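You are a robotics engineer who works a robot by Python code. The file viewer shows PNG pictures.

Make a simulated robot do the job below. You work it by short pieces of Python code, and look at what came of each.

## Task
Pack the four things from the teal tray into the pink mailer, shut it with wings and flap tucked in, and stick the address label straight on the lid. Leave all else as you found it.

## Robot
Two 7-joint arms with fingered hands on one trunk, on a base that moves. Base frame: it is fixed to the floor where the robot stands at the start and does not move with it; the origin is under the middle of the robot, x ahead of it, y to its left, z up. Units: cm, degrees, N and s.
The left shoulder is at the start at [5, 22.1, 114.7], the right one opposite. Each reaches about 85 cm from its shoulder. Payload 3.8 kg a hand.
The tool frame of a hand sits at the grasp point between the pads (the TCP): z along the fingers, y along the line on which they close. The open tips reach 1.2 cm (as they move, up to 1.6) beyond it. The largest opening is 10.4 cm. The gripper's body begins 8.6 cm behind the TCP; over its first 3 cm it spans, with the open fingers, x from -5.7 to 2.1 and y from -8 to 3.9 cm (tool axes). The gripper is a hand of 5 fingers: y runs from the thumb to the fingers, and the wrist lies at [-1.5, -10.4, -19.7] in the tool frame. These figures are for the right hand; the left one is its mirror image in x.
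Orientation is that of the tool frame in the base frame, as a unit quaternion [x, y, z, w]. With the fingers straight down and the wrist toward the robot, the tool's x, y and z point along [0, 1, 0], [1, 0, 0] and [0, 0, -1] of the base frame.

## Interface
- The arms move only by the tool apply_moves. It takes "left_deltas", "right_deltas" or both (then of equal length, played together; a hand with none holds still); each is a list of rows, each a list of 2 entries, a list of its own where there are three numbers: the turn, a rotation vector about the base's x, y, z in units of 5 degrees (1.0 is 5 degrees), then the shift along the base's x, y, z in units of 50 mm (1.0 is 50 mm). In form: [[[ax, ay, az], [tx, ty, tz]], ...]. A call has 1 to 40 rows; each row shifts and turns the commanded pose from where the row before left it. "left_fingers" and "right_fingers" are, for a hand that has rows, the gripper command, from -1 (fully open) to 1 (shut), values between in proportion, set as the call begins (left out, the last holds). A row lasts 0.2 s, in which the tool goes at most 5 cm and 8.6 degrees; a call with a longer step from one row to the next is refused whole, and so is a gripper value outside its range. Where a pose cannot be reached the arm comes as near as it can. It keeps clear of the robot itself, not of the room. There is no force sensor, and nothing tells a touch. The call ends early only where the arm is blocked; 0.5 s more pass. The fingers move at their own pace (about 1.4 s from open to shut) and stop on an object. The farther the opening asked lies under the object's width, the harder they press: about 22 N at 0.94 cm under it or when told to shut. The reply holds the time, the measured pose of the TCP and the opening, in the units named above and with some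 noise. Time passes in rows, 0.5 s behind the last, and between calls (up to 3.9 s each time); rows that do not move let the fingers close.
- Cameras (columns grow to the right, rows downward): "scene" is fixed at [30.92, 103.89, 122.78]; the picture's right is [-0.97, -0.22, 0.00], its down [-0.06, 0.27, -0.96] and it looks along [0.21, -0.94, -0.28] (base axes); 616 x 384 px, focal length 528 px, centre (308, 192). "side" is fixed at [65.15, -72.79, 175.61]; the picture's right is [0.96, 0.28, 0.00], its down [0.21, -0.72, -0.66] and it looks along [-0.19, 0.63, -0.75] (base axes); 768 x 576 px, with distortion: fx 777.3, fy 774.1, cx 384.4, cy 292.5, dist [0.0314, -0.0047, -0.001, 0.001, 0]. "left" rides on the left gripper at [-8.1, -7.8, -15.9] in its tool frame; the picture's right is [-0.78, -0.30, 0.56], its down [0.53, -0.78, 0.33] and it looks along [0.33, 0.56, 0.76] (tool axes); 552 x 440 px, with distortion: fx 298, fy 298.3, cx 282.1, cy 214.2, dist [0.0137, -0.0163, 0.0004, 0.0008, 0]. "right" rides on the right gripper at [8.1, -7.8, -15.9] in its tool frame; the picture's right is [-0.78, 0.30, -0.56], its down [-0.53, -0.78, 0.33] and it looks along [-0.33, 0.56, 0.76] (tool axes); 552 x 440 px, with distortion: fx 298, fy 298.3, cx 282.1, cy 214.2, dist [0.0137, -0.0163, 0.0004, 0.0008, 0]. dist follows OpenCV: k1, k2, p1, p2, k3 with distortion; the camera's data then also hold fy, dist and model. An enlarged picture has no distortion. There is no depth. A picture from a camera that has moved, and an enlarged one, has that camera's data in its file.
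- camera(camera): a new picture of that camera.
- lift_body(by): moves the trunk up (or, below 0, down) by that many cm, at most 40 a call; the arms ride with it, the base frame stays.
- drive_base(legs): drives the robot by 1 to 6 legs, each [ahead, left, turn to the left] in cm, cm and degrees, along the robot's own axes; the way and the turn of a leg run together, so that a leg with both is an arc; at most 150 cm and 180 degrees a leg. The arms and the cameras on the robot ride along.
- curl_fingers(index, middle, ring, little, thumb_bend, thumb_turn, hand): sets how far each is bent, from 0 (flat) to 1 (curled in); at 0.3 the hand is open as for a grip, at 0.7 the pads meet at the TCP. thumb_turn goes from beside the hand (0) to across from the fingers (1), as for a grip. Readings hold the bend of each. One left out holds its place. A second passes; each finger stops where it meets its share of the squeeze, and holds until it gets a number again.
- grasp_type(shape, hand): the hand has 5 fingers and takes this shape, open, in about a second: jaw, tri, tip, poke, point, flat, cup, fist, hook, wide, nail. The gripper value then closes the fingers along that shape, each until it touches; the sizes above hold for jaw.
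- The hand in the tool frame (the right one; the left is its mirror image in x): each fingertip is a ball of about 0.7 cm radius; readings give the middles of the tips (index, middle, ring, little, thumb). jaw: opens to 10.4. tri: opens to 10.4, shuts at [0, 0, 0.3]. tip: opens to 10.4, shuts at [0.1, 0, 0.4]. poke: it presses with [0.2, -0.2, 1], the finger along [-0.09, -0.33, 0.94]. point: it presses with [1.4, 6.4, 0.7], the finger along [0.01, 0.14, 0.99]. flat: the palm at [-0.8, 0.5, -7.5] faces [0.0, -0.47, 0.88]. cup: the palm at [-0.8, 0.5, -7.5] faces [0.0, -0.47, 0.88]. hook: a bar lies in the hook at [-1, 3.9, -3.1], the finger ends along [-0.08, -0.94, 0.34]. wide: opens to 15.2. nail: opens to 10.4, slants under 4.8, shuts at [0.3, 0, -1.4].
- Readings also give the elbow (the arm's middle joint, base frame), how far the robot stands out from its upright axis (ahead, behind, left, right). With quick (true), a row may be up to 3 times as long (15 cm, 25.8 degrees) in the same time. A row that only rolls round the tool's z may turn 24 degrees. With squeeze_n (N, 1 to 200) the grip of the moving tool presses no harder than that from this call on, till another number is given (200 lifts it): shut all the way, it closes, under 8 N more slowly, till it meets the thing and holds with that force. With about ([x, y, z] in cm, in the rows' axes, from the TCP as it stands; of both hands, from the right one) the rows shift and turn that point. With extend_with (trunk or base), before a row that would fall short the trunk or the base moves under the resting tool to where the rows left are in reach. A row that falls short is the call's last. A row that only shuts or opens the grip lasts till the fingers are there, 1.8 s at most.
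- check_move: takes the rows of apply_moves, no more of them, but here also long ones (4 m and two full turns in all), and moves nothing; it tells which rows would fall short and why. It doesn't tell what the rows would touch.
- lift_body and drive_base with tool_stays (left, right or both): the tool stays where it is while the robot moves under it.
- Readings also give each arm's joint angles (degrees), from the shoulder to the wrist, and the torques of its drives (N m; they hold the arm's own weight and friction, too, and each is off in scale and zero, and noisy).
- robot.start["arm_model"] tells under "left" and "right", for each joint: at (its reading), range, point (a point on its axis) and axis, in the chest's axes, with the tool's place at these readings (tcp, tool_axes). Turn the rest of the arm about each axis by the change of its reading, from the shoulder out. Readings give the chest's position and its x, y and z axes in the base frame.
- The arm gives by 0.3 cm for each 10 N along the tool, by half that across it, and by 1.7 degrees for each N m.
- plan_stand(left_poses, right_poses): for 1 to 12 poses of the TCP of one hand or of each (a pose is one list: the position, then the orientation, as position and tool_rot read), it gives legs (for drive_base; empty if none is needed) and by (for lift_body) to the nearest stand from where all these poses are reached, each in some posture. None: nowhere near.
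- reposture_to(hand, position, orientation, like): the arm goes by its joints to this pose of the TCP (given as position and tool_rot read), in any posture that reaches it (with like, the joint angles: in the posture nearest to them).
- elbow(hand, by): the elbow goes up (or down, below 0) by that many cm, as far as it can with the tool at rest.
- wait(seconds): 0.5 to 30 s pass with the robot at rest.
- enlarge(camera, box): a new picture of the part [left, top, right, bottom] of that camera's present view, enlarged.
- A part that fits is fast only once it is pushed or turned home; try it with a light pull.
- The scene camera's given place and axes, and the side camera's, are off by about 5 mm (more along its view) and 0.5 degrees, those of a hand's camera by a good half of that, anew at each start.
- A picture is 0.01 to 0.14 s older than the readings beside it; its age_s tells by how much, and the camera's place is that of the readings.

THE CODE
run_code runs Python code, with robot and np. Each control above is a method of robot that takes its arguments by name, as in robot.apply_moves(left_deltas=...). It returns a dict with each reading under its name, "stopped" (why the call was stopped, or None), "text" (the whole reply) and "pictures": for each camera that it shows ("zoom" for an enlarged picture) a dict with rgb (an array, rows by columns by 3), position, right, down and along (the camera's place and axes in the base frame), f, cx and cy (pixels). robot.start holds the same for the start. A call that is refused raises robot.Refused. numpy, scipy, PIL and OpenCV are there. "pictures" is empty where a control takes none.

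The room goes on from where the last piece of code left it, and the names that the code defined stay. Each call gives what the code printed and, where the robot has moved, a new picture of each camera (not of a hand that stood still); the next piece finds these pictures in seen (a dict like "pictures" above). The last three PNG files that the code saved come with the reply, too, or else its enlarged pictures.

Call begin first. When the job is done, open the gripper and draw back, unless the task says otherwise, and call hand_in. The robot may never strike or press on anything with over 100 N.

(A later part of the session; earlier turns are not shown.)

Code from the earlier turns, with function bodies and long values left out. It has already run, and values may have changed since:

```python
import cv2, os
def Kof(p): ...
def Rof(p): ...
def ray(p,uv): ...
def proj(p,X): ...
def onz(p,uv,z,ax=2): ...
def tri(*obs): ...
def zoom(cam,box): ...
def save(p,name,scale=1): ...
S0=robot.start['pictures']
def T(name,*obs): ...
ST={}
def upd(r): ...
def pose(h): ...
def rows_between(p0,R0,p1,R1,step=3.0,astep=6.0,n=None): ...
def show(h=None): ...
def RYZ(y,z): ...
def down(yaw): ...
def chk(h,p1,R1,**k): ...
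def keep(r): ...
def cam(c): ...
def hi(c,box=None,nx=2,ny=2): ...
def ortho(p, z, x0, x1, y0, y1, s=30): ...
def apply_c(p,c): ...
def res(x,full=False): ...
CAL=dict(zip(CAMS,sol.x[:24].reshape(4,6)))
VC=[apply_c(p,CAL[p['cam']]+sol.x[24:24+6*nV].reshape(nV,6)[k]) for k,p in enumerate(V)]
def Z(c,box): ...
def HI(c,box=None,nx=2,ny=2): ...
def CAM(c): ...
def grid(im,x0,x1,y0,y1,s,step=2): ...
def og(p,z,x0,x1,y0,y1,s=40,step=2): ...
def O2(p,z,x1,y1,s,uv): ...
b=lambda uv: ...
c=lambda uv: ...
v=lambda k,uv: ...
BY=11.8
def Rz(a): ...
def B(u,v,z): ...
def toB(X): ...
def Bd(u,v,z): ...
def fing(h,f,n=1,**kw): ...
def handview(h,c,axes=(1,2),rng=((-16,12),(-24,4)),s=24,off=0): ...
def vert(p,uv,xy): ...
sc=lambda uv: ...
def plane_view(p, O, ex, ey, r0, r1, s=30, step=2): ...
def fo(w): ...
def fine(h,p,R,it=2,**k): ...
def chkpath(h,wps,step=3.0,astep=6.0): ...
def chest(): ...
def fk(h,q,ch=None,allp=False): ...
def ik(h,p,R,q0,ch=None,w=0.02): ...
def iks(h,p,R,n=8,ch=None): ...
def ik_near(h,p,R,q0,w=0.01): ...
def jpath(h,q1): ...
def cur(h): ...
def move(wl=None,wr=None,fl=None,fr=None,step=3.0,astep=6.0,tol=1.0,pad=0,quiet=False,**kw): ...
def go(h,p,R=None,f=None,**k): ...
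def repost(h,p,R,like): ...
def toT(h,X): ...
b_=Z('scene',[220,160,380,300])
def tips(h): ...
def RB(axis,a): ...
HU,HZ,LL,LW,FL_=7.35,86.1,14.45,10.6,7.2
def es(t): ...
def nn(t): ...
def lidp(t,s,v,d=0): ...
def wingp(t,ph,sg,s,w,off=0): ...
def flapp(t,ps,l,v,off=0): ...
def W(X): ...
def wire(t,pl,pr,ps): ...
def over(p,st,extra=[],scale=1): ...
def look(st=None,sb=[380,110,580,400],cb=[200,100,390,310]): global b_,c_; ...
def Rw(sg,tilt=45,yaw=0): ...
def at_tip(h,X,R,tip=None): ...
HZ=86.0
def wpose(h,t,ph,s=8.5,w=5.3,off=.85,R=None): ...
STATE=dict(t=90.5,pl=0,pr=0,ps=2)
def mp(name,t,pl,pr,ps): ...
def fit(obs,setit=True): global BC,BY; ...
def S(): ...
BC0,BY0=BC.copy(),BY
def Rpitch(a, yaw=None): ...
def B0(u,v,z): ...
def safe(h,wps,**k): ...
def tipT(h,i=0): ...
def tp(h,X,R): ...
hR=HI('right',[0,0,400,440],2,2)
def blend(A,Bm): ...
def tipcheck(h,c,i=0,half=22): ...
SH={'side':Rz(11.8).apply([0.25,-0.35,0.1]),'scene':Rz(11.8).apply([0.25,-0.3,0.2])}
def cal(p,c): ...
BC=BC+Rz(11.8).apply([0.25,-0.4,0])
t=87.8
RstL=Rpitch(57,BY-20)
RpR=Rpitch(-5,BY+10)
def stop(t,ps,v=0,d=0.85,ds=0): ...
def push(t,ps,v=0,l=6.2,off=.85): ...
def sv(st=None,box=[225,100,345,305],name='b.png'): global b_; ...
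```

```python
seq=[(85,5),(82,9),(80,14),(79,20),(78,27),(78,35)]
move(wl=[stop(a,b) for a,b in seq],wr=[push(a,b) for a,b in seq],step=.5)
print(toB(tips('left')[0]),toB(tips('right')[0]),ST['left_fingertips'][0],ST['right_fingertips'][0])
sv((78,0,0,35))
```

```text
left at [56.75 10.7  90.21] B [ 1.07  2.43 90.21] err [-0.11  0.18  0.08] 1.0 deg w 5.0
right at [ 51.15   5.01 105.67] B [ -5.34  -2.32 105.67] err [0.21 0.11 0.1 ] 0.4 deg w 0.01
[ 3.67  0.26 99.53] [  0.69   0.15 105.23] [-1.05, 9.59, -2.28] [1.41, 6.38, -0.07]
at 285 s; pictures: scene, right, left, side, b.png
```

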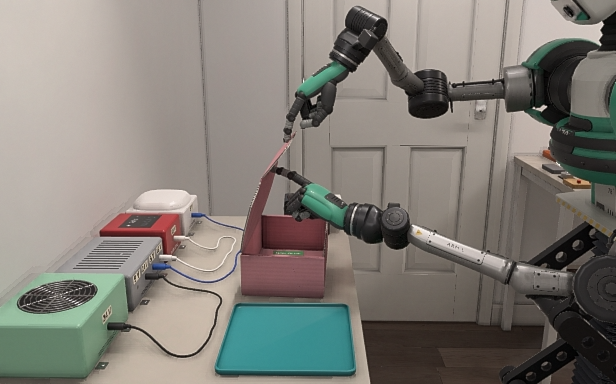

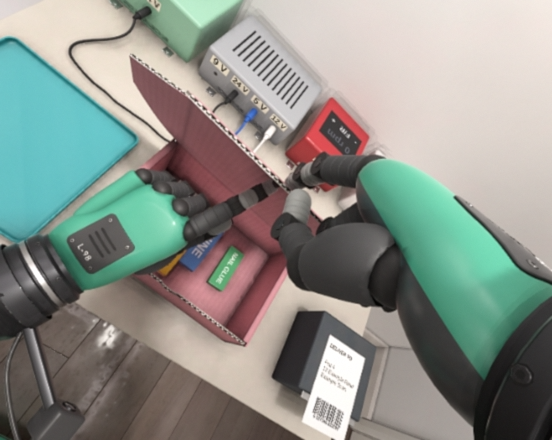

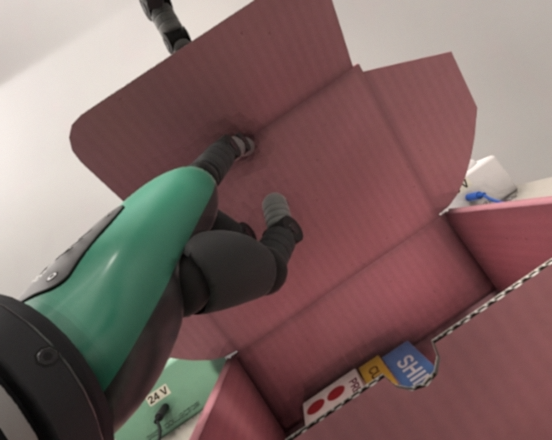

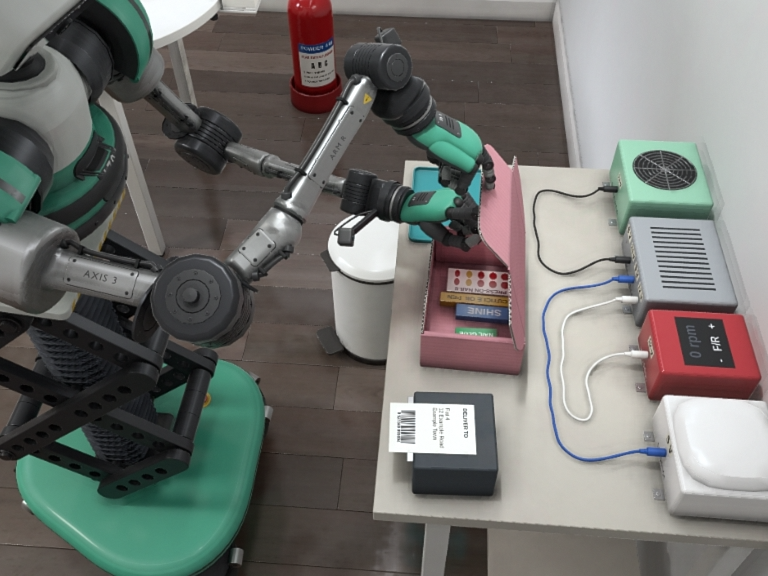

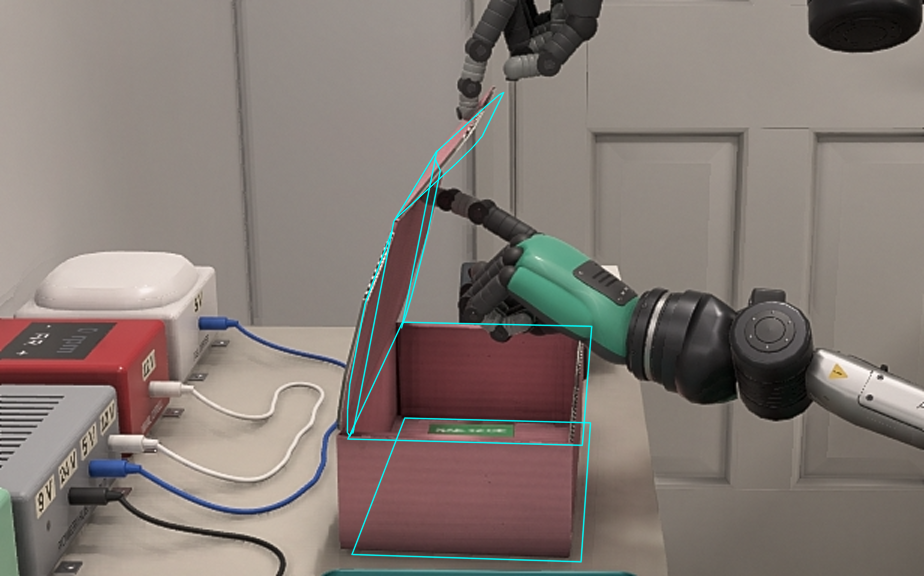

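```python
seq=[(78,a) for a in range(40,76,5)]
move(wl=[stop(a,b) for a,b in seq],wr=[push(a,b,l=6.0) for a,b in seq],step=.5)
print(toB(tips('left')[0]),toB(tips('right')[0]),ST['left_fingertips'][0],ST['right_fingertips'][0])
sv((78,0,0,75))
```

```text
left at [56.67 10.44 89.56] B [ 0.95  2.19 89.56] err [ 0.    0.07 -0.28] 0.6 deg w 4.89
right at [ 49.14   4.69 102.12] B [ -7.38  -2.32 102.12] err [0.21 0.21 0.34] 1.0 deg w 0.01
[ 3.61 -0.05 98.56] [ -1.42   0.06 101.68] [-1.12, 9.34, -2.12] [1.32, 6.29, 0.0]
at 289 s; pictures: scene, right, left, side, b.png
```

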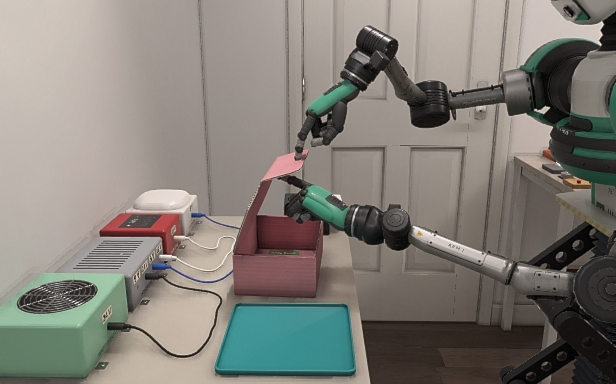

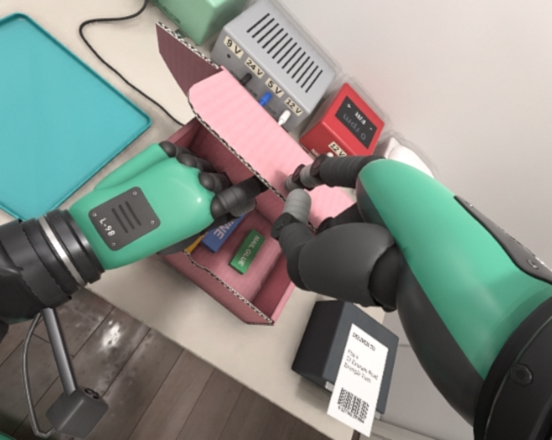

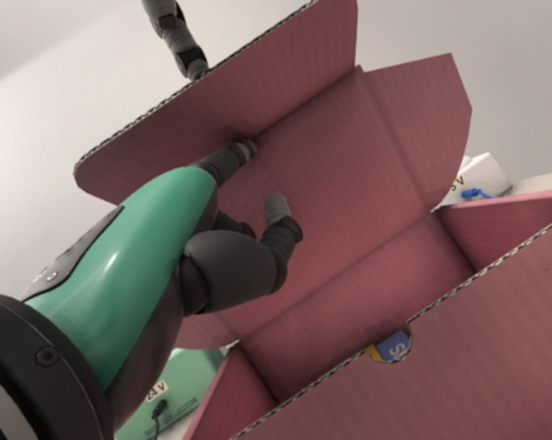

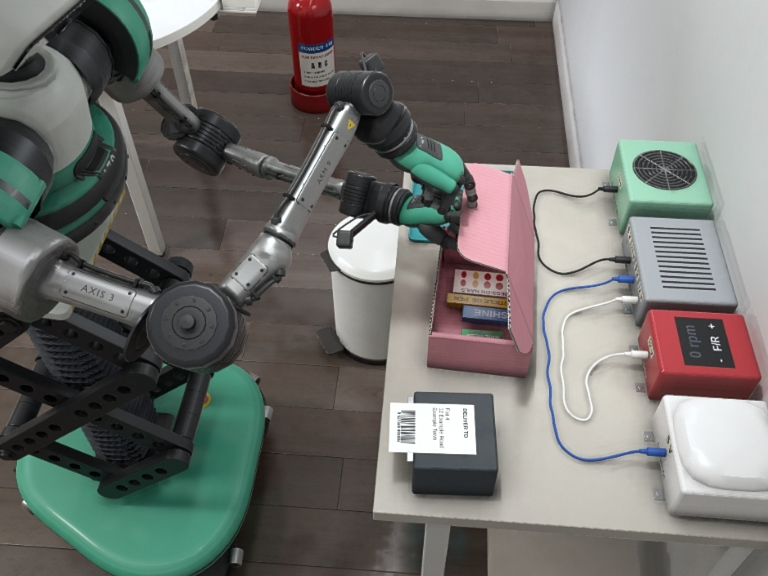

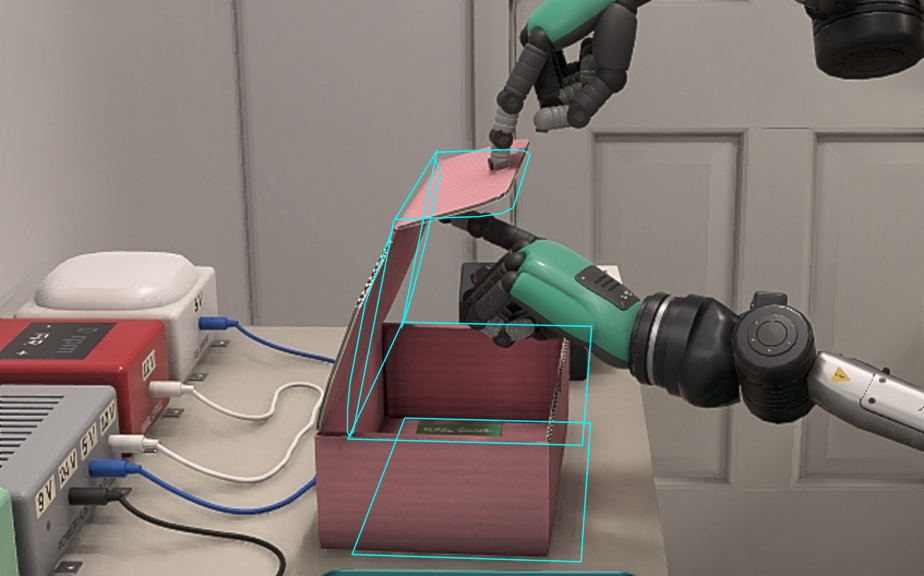

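```python
c_=Z('side',[400,120,580,400]);save(c_,'c.png')
k=1.5
fit([(b_,dict(FLt=(551/k,442/k),FLb=(548/k,555/k),BLb=(319/k,548/k),BLt=(316/k,434/k),LL=(395/k,227/k),WL=(359/k,303/k),PR=(526/k,141/k),PL=(509/k,192/k)))],setit=False)
```

```text
fit [58.31  7.78  9.04 69.07 -0.74 -0.   54.27] res [0.18 0.04 0.18 0.09 0.06 0.23 0.1  0.14]
at 289 s; pictures: c.png
```

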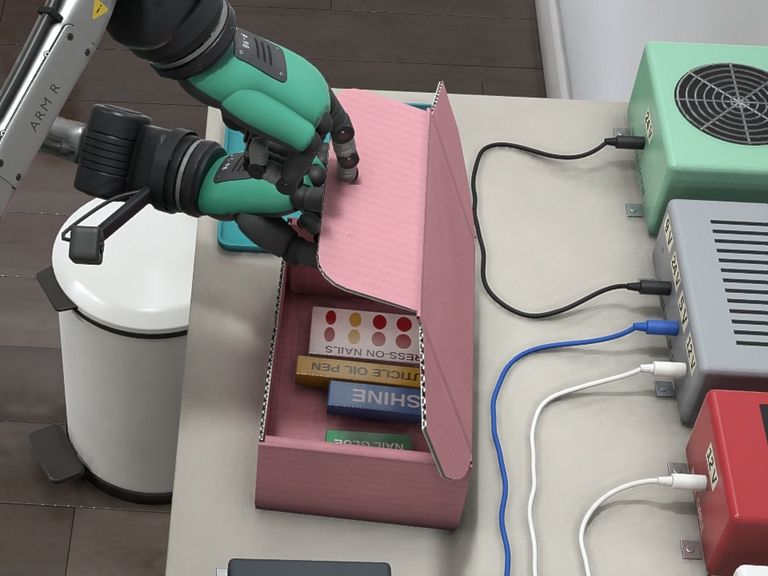

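```python
fit([(b_,dict(FLt=(551/k,442/k),FLb=(548/k,555/k),BLb=(319/k,548/k),BLt=(316/k,434/k),LL=(395/k,227/k),WL=(359/k,303/k),PR=(526/k,141/k),PL=(509/k,192/k))),
     (c_,dict(FRt=(259,443),FRb=(255,507),BRb=(458,529),LR=(419,315),WR=(425,428),WL=(441,82)))])
def lidc(X,t):
    d=toB(X)-np.array([HU,0,HZ]);return np.array([d@es(t),d[1],d@nn(t)])
def flapc(X,t,ps):
    s,v,d=lidc(X,t);a=np.radians(ps);s-=LL;return np.array([s*np.cos(a)+d*np.sin(a),v,s*np.sin(a)-d*np.cos(a)])
print(lidc(tips('left')[0],STATE['t']),flapc(tips('right')[0],STATE['t'],STATE['ps']),flapc(tips('left')[0],STATE['t'],STATE['ps']))
print(ST['left_joint torques'],ST['right_joint torques'])
```

```text
fit [58.05  8.28  8.38 69.3   0.19  1.98 53.44] res [0.23 0.25 0.22 0.23 0.13 0.41 0.19 0.16 0.12 0.2  0.25 0.07 0.3  0.39]
[13.77  0.13  0.91] [6.02 0.18 0.54] [ 0.33  0.13 -1.09]
[15.93, -1.41, 5.29, 8.69, -0.21, 0.86, 0.12] [12.62, 0.03, 3.55, 3.86, 0.66, -0.49, -0.15]
at 289 s; pictures: none, as the robot has not moved
```

```python
seq=[(69,58,0),(68.5,63,-.1),(68,68,-.2),(68,73,-.3),(68,78,-.4),(68,83,-.5),(68,88,-.6)]
move(wl=[stop(a,b,ds=d) for a,b,d in seq],wr=[push(a,b,l=6.0,off=.6) for a,b,d in seq],step=.5)
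print(toB(tips('left')[0]),toB(tips('right')[0]),ST['left_fingertips'][0],ST['right_fingertips'][0])
sv((68,0,0,88))
```

```text
left at [56.69 10.45 88.48] B [-1.02  2.35 88.48] err [-0.06  0.18 -0.11] 0.7 deg w 5.33
right at [48.97  4.52 99.1 ] B [-9.53 -2.39 99.1 ] err [0.29 0.1  0.64] 1.6 deg w 9.6
[ 1.41  0.11 98.2 ] [-3.9   0.08 98.77] [-1.21, 9.83, -2.7] [1.4, 5.99, -0.03]
at 292 s; pictures: scene, right, left, side, b.png
```

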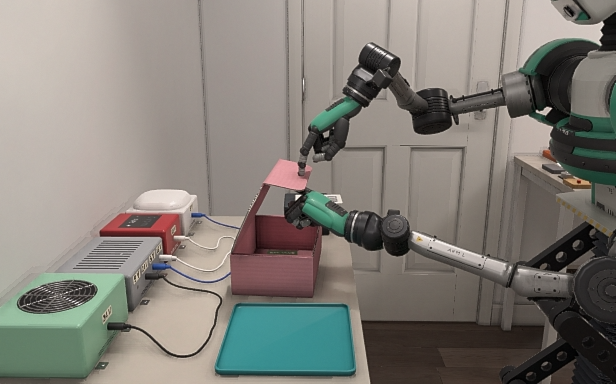

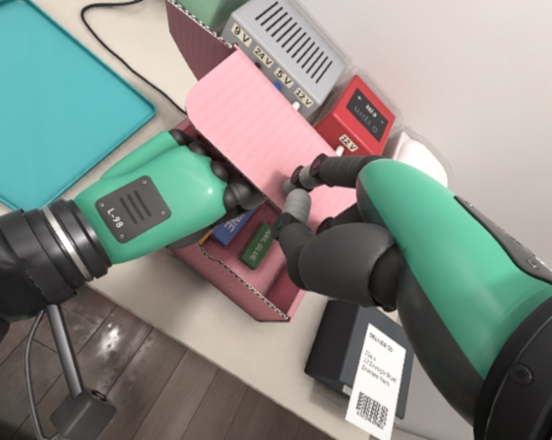

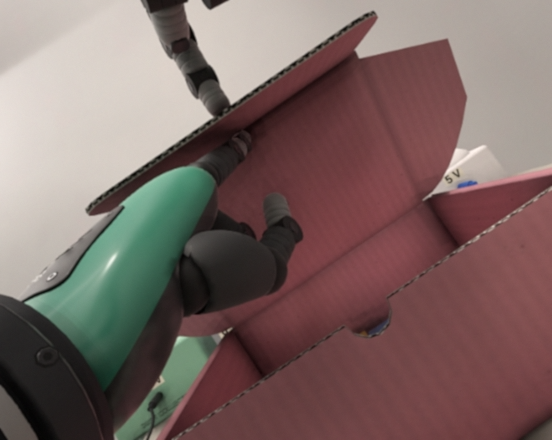

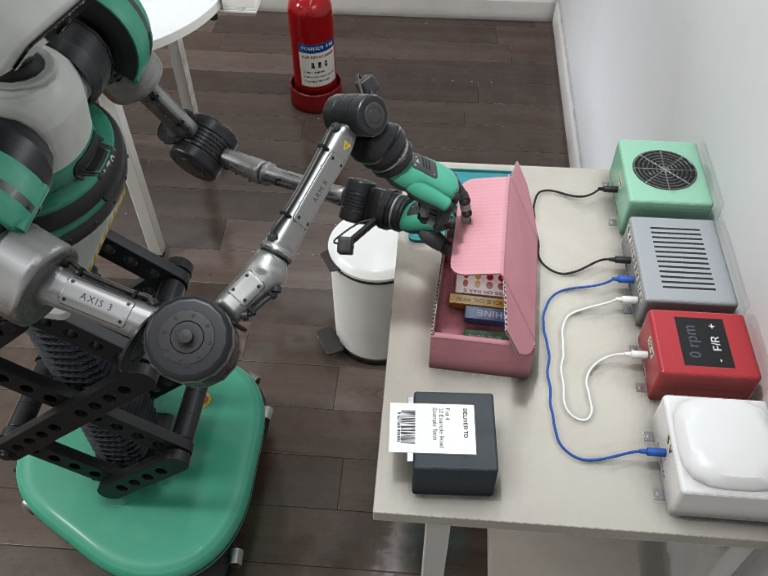

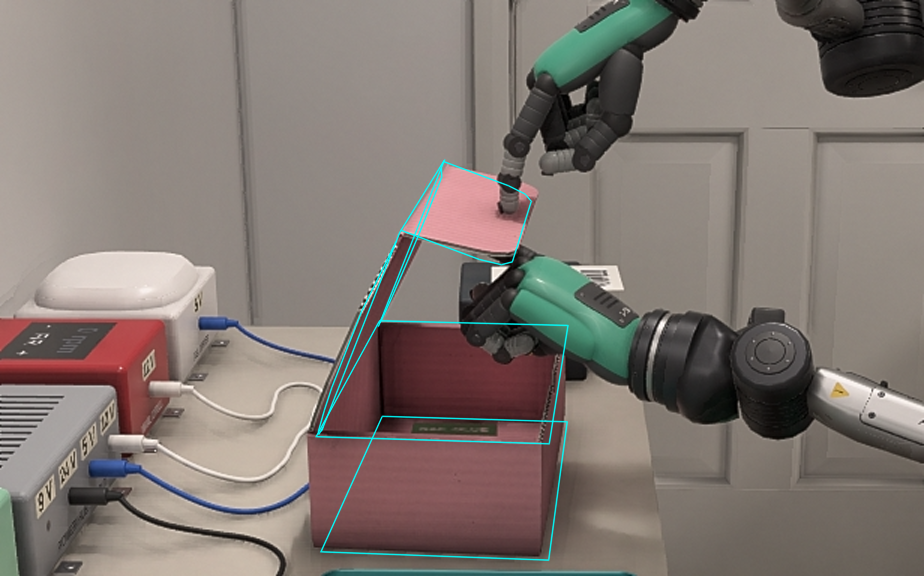

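```python
seq=[(68,81),(70,75),(73,68),(77,60),(81,52),(85,45),(88,36)]
move(wr=[push(a,b,l=6.0,off=.85) for a,b in seq]+[push(88,30,l=7,off=3)],step=.6)
p,R=cur('left');go('left',p+Bd(-3,0,0),R,step=1)
sv()
c_=Z('side',[400,120,580,400]);save(c_,'c.png')
```

```text
right at [ 58.66   5.95 108.52] B [  0.27  -2.39 108.52] err [0.19 0.11 0.06] 0.1 deg w 9.6
left at [53.75  9.83 88.43] B [-4.02  2.16 88.43] err [-0.03  0.   -0.16] 0.1 deg w 5.09
at 299 s; pictures: scene, right, left, side, b.png, c.png
```

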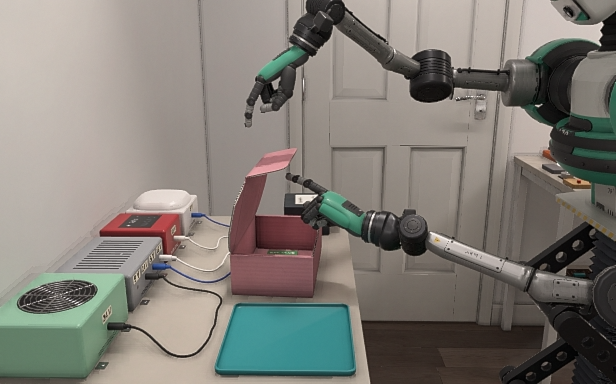

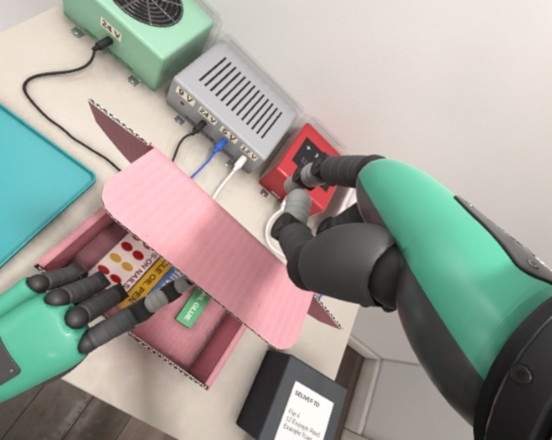

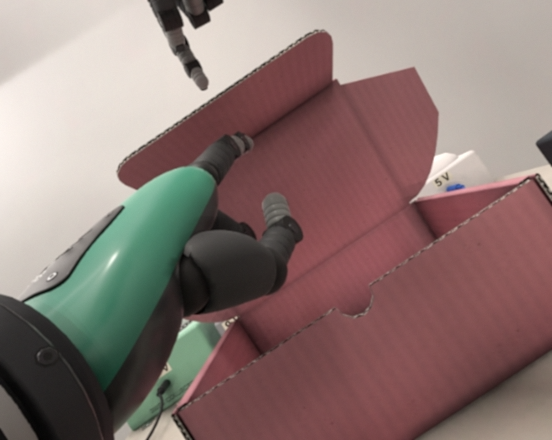

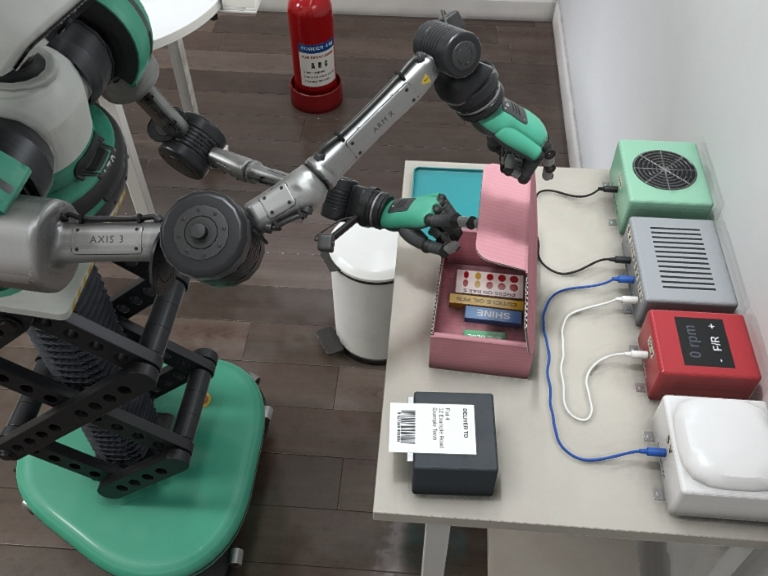

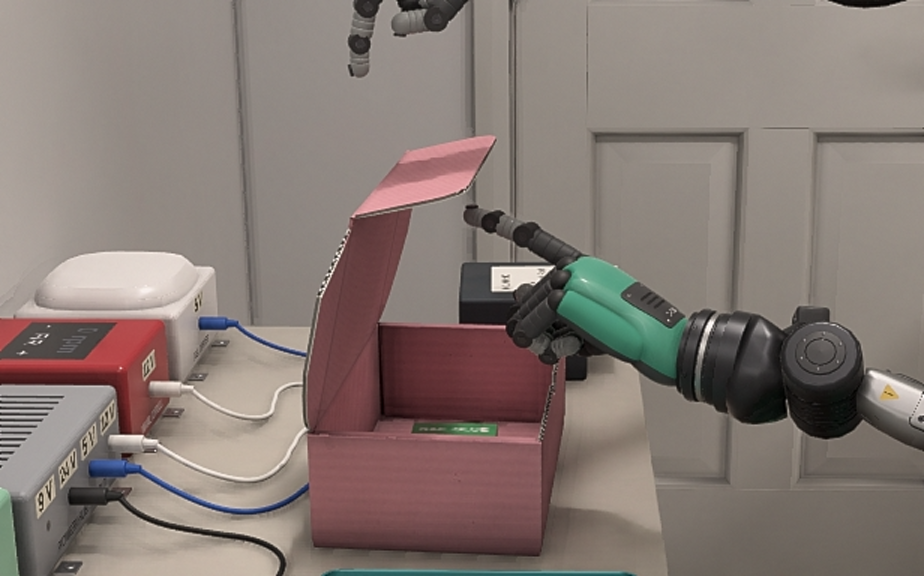

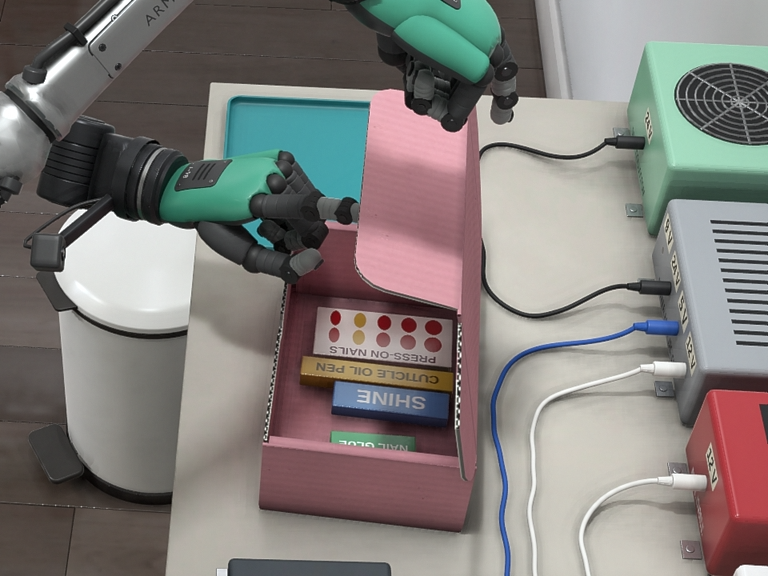

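```python
fit([(b_,dict(FLt=(544/k,442/k),FLb=(541/k,555/k),BLb=(313/k,547/k),BLt=(309/k,432/k),LL=(352/k,217/k),WL=(319/k,295/k),PR=(493/k,137/k),PL=(469/k,186/k),LR=(409/k,151/k))),
     (c_,dict(FRt=(264,445),FRb=(259,508),BRb=(462,531),LR=(458,311),WR=(458,428)))])
print(Rz(-BY0).apply(BC-BC0))
save(over(c_,S()),'c.png')
```

```text
fit [58.43  8.34  8.09 78.01 -1.03  1.61 64.64] res [0.24 0.25 0.23 0.34 0.15 0.31 0.27 0.15 0.16 0.04 0.14 0.17 0.14 0.2 ]
[4.03 0.54 0.  ]
at 299 s; pictures: c.png
```

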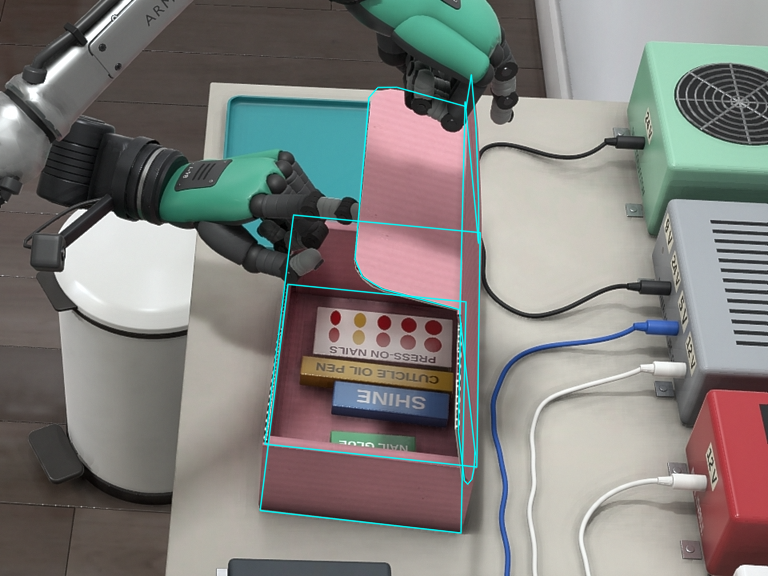

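```python
safe('right',[(B(-2,-14,110),Rpitch(0,BY+10)),(B(-8,-22,104),Rpitch(0,BY+5))],step=2.5)
safe('left',[(B(-16,6,93),Rpitch(35,BY-10)),(B(-16,4,93),Rpitch(5,BY))],step=2.5)
upd(robot.grasp_type(shape='jaw',hand='left'));upd(robot.grasp_type(shape='jaw',hand='right'))
Rh=Rpitch(0)
safe('left',[(B(-12,1.5,89),Rh),(B(-7.3,1.5,88.5),Rh)],fl=fo(3.0),step=1.5,pad=3)
safe('left',[(B(-7.3,1.5,83.3),Rh)],step=1.0)
show();print(toB(tips('left')))
look(S(),sb=[340,120,580,400])
```

```text
8 every row is in reach
right at [ 53.89 -14.52 103.96] B [ -7.71 -21.99 103.96] err [ 0.28  0.05 -0.04] 0.3 deg w 9.6
11 every row is in reach
left at [42.01  9.99 93.06] B [-16.02   3.95  93.06] err [-0.02 -0.06  0.06] 0.2 deg w 5.09
5 every row is in reach
left at [50.94  8.98 88.54] B [-7.33  1.69 88.54] err [-0.05  0.18  0.04] 0.3 deg w 3.19
2 every row is in reach
left at [50.94  9.02 83.15] B [-7.32  1.73 83.15] err [-0.05  0.22 -0.15] 0.4 deg w 3.19
left [50.94  9.02 83.15] y [ 0.99  0.14 -0.01] z [-0.01  0.   -1.  ] w 3.19 q [51.1, 12.6, -45.1, 87.2, 14.7, -81.4, 40.2] elb [13.31, 25.15, 94.42]
right [ 53.85 -14.51 104.01] y [0.97 0.22 0.  ] z [ 0.  0. -1.] w 10.28 q [77.5, 46.9, -47.5, 102.4, 54.7, -91.2, 39.5] elb [26.95, -41.81, 108.35]
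[[-5.08  1.14 82.7 ]
 [-5.02  2.95 82.72]
 [-5.09  4.47 83.15]
 [-4.8   5.89 84.36]
 [-9.48  1.77 82.82]]
at 311 s; pictures: scene, right, left, side, a.png, b.png
```

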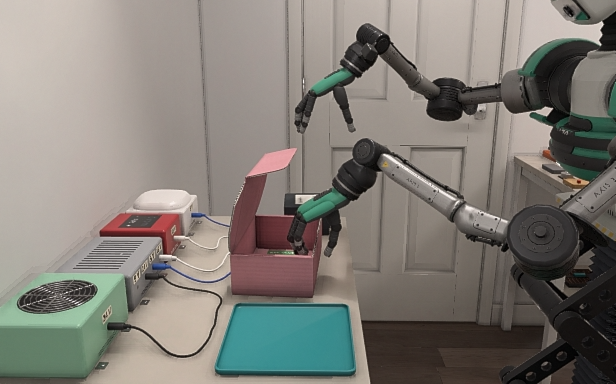

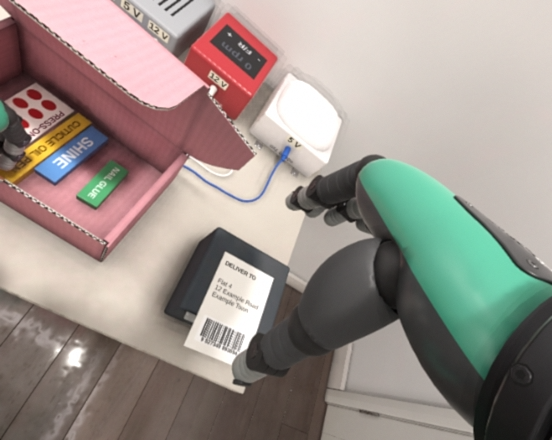

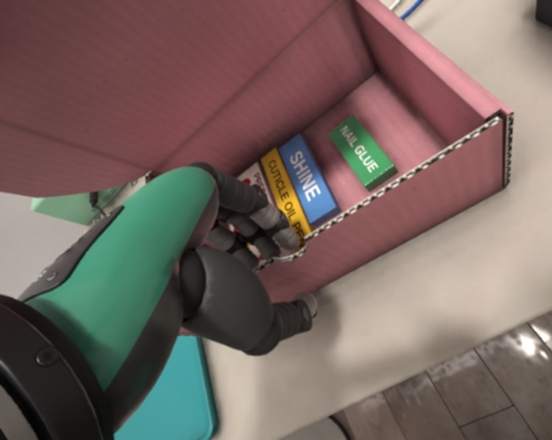

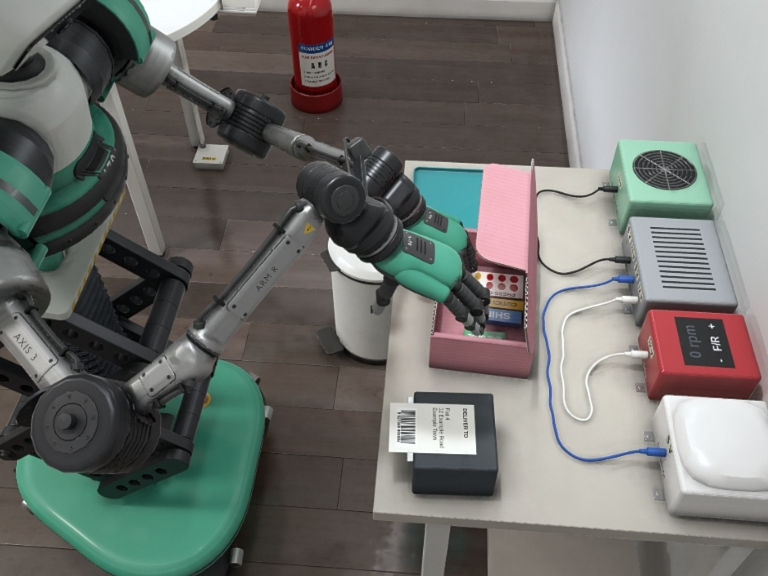

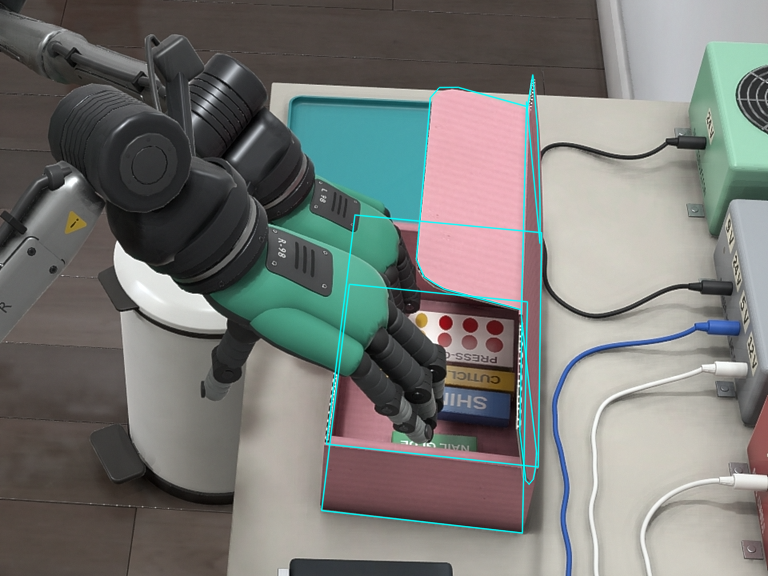

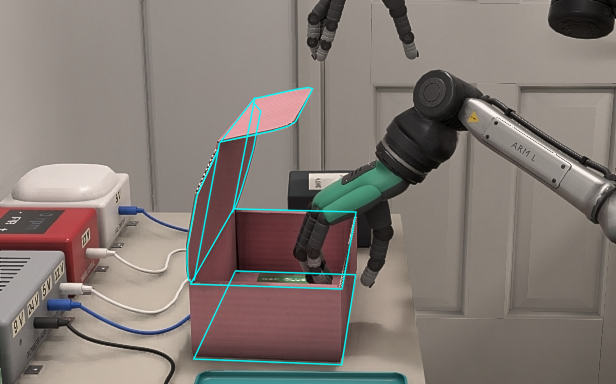

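```python
fing('left',1,squeeze_n=20);print(ST['left_grip_width'],ST['left_fingertips'])
gB=np.array([-7.3,1.5,83.3])
BC=B0(1.3,0.2,0);BY=11.8;Rh=Rpitch(0)
go('left',W(gB),Rh,step=.5,astep=1)
tq0=np.array(ST['left_joint torques'])
go('left',W(gB+[-0.3,0,-0.9]),Rh,step=.3,tol=1.3)
print(np.array(ST['left_joint torques'])-tq0,ST['left_fingertips'])
look(S(),sb=[340,120,580,400]);aR=Z('right',[0,0,330,280]);save(over(aR,S()),'c.png')
```

```text
0.01 [[-0.47, 0.5, 0.41], [1.14, 0.36, 0.42], [2.76, 0.3, -0.08], [4.16, 0.18, -1.2], [-0.01, -0.82, 0.19]]
left at [48.34  7.61 83.25] B [-7.3   1.69 83.25] err [-0.04  0.18 -0.05] 0.2 deg w 0.01
left at [48.19  7.53 83.08] B [-7.46  1.64 83.08] err [0.1  0.16 0.68] 0.6 deg w 0.01
[-8.33  1.12 -3.4  -3.85  1.12 -1.08 -0.01] [[-0.72, 0.47, 0.28], [1.13, 0.24, 0.26], [2.7, 0.22, -0.07], [4.33, 0.11, -1.34], [-0.1, -0.82, 0.17]]
at 316 s; pictures: scene, left, side, a.png, b.png, c.png
```

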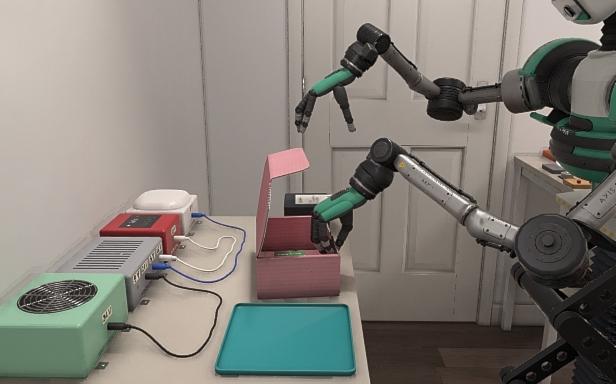

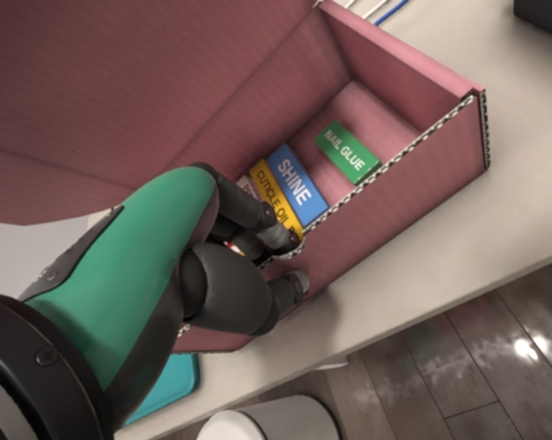

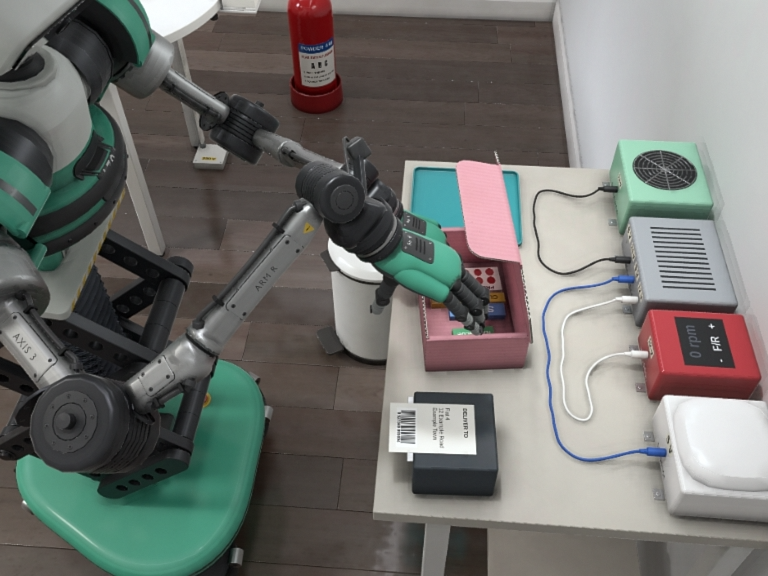

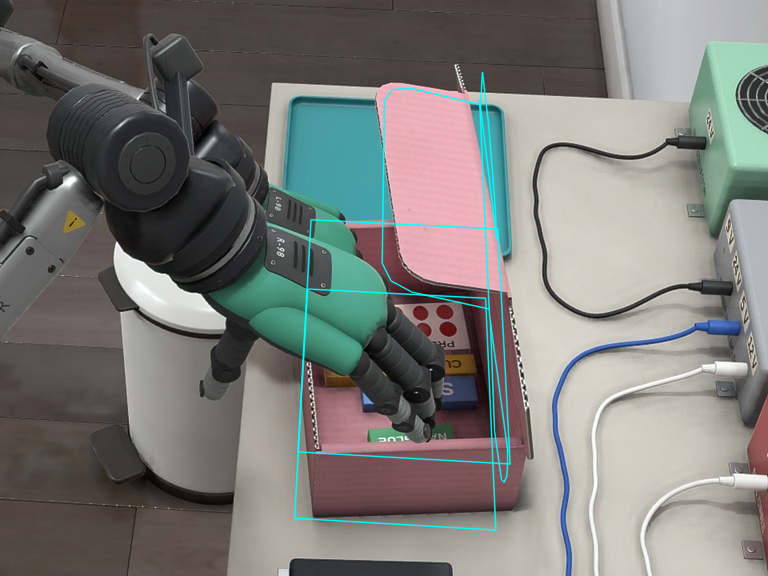

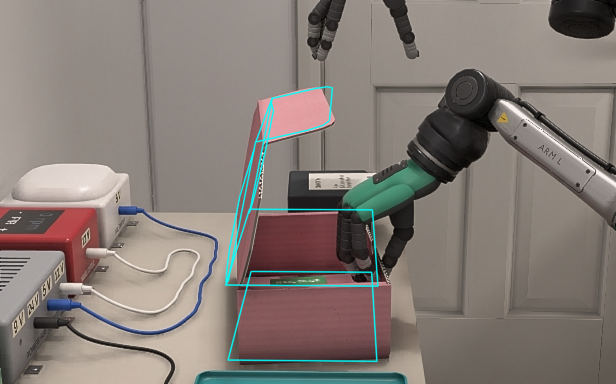

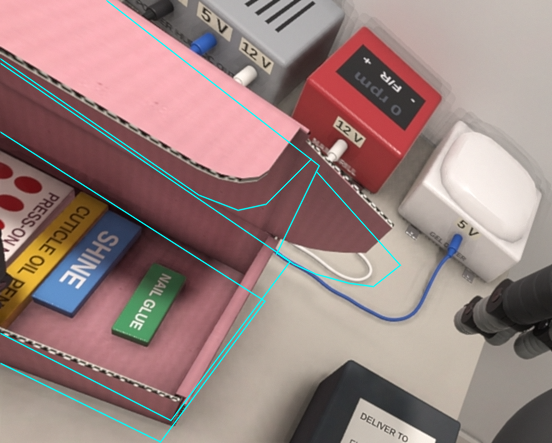

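```python
go('left',W(gB),Rh,step=.3)
Rh=Rpitch(0,BY-7)
go('left',W(gB),Rh,astep=1)
tq0=np.array(ST['left_joint torques'])
go('left',W(gB+[-0.3,0,-0.9]),Rh,step=.3,tol=1.3)
print(np.array(ST['left_joint torques'])-tq0,ST['left_fingertips'])
p0,_=at_tip('right',wingp(78,0,-1,7,5.8,1.6),Rw(-1))
safe('right',[(p0+Bd(-4,-7,5),Rw(-1))],step=2)
look(None,sb=[340,120,580,400]);aR=HI('right',[0,0,330,440],2,2);save(aR,'c.png')
```

```text
left at [48.31  7.6  83.23] B [-7.33  1.68 83.23] err [-0.07  0.17 -0.07] 0.2 deg w 0.04
left at [48.3   7.6  83.27] B [-7.34  1.69 83.27] err [-0.08  0.17 -0.03] 0.4 deg w 0.03
left at [48.25  7.62 83.04] B [-7.39  1.72 83.04] err [0.16 0.25 0.64] 0.4 deg w 0.08
[-7.47  0.85 -3.5  -2.39  0.98 -1.14  0.  ] [[-0.57, 0.59, 0.33], [1.09, 0.19, 0.35], [2.7, -0.01, -0.16], [4.33, 0.11, -1.34], [-0.1, -0.82, 0.17]]
8 every row is in reach
right at [ 58.69 -16.4   98.1 ] B [ -2.08 -23.93  98.1 ] err [0.23 0.16 0.07] 0.5 deg w 10.28
at 322 s; pictures: scene, right, left, side, a.png, b.png, c.png
```

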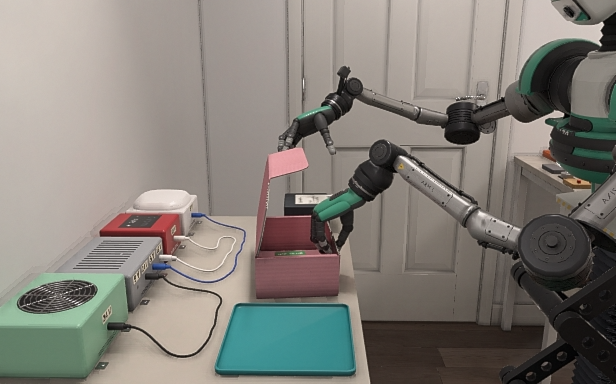

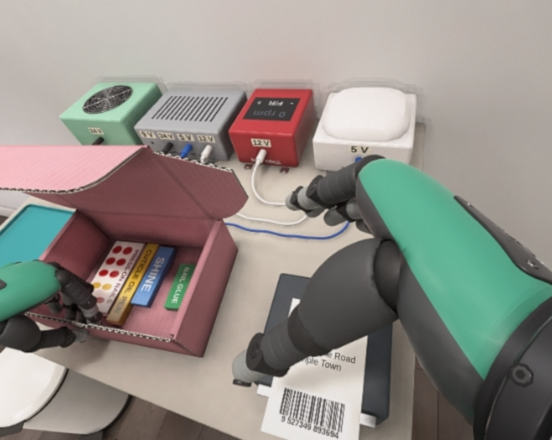

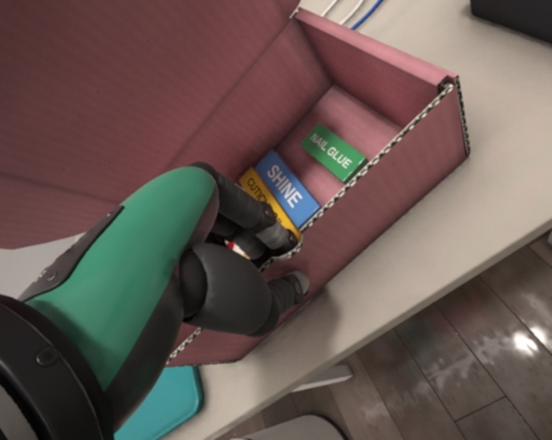

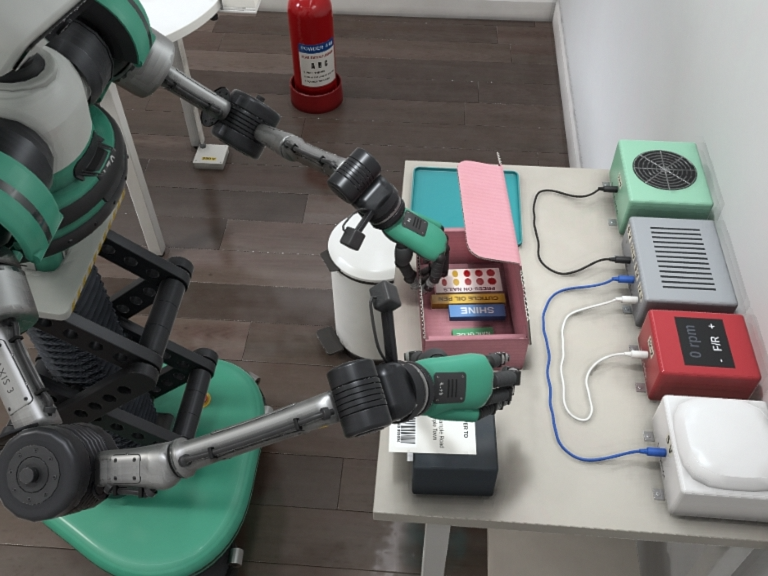

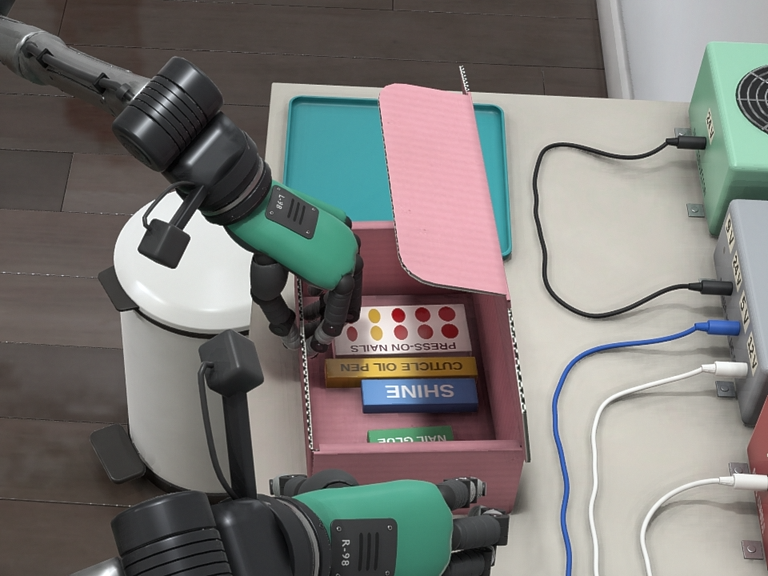

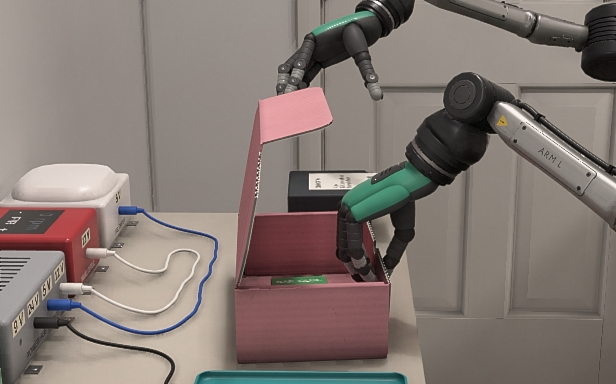

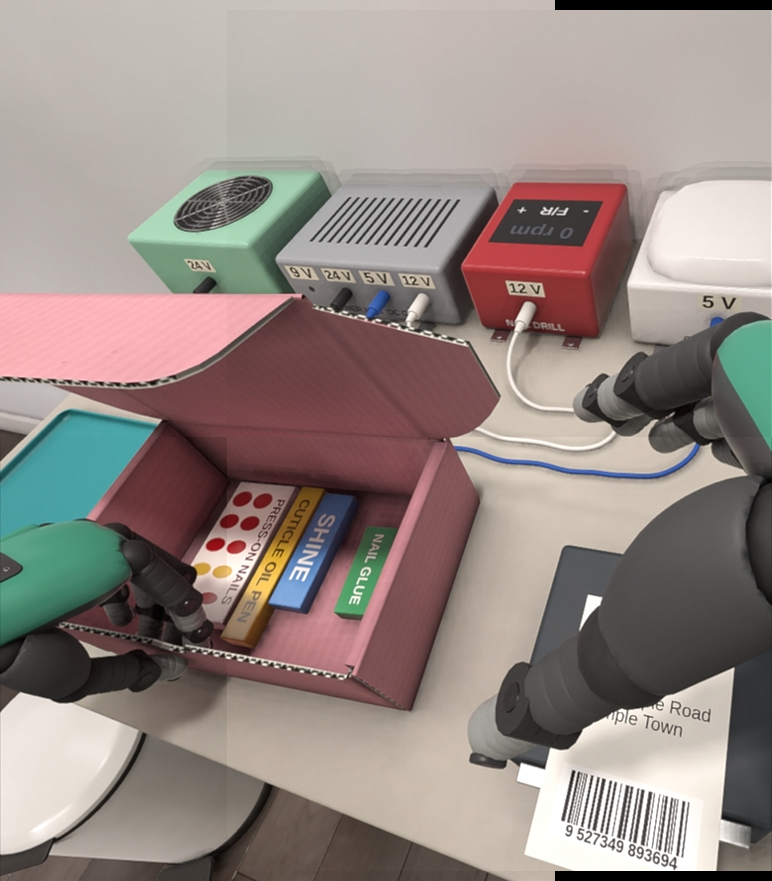

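```python
fit([(b_,dict(FLt=(390,286),FLb=(387,358),BLb=(237,363),BLt=(235,289),LL=(263,144),LR=(259,101),PR=(319,88),PL=(330,124))),
     (c_,dict(FRt=(312,454),BRt=(520,448),LR=(507,296),WR=(523,409),WL=(461,66),BRb=(518,510))),
     (aR,dict(FRt=(356,679),FRb=(410,710),BRb=(479,497),BRt=(452,442),WR=(467,343),WR2=(499,396),LR=(306,299)))])
t=STATE['t'];RwR=Rw(-1)
def lid_back(h,t,v,s=8.5,d=1.6): return at_tip(h,lidp(t,s,v,d),Rw(1 if h=='left' else -1))
safe('right',[lid_back('right',t,-17,10,5),lid_back('right',t,-6.5,8.5,3)],step=1.5)
safe('right',[lid_back('right',a,-6.5) for a in (80,85,90,95,99)],step=.6)
sv(S(),box=[215,100,355,305]);print(toB(tips('right')))
```

```text
fit [55.73  8.17 17.51 79.26 -0.09  1.44 66.85] res [0.15 0.2  0.29 0.23 0.18 0.21 0.16 0.31 0.24 0.32 0.23 0.44 0.37 0.65 0.36 0.03 0.42 0.37 0.27 0.32 0.23]
7 every row is in reach
right at [55.4   0.66 93.69] B [-2.58 -7.06 93.69] err [0.36 0.2  0.05] 0.3 deg w 10.28
5 every row is in reach
right at [59.25  1.97 94.59] B [ 1.49 -6.97 94.59] err [0.13 0.22 0.09] 0.3 deg w 10.3
[[  6.88  -6.28  94.77]
 [  7.35  -7.48  93.56]
 [  7.54  -8.9   92.64]
 [  7.22 -11.4   92.97]
 [ -4.56  -6.78  94.3 ]]
at 328 s; pictures: scene, right, side, b.png
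```

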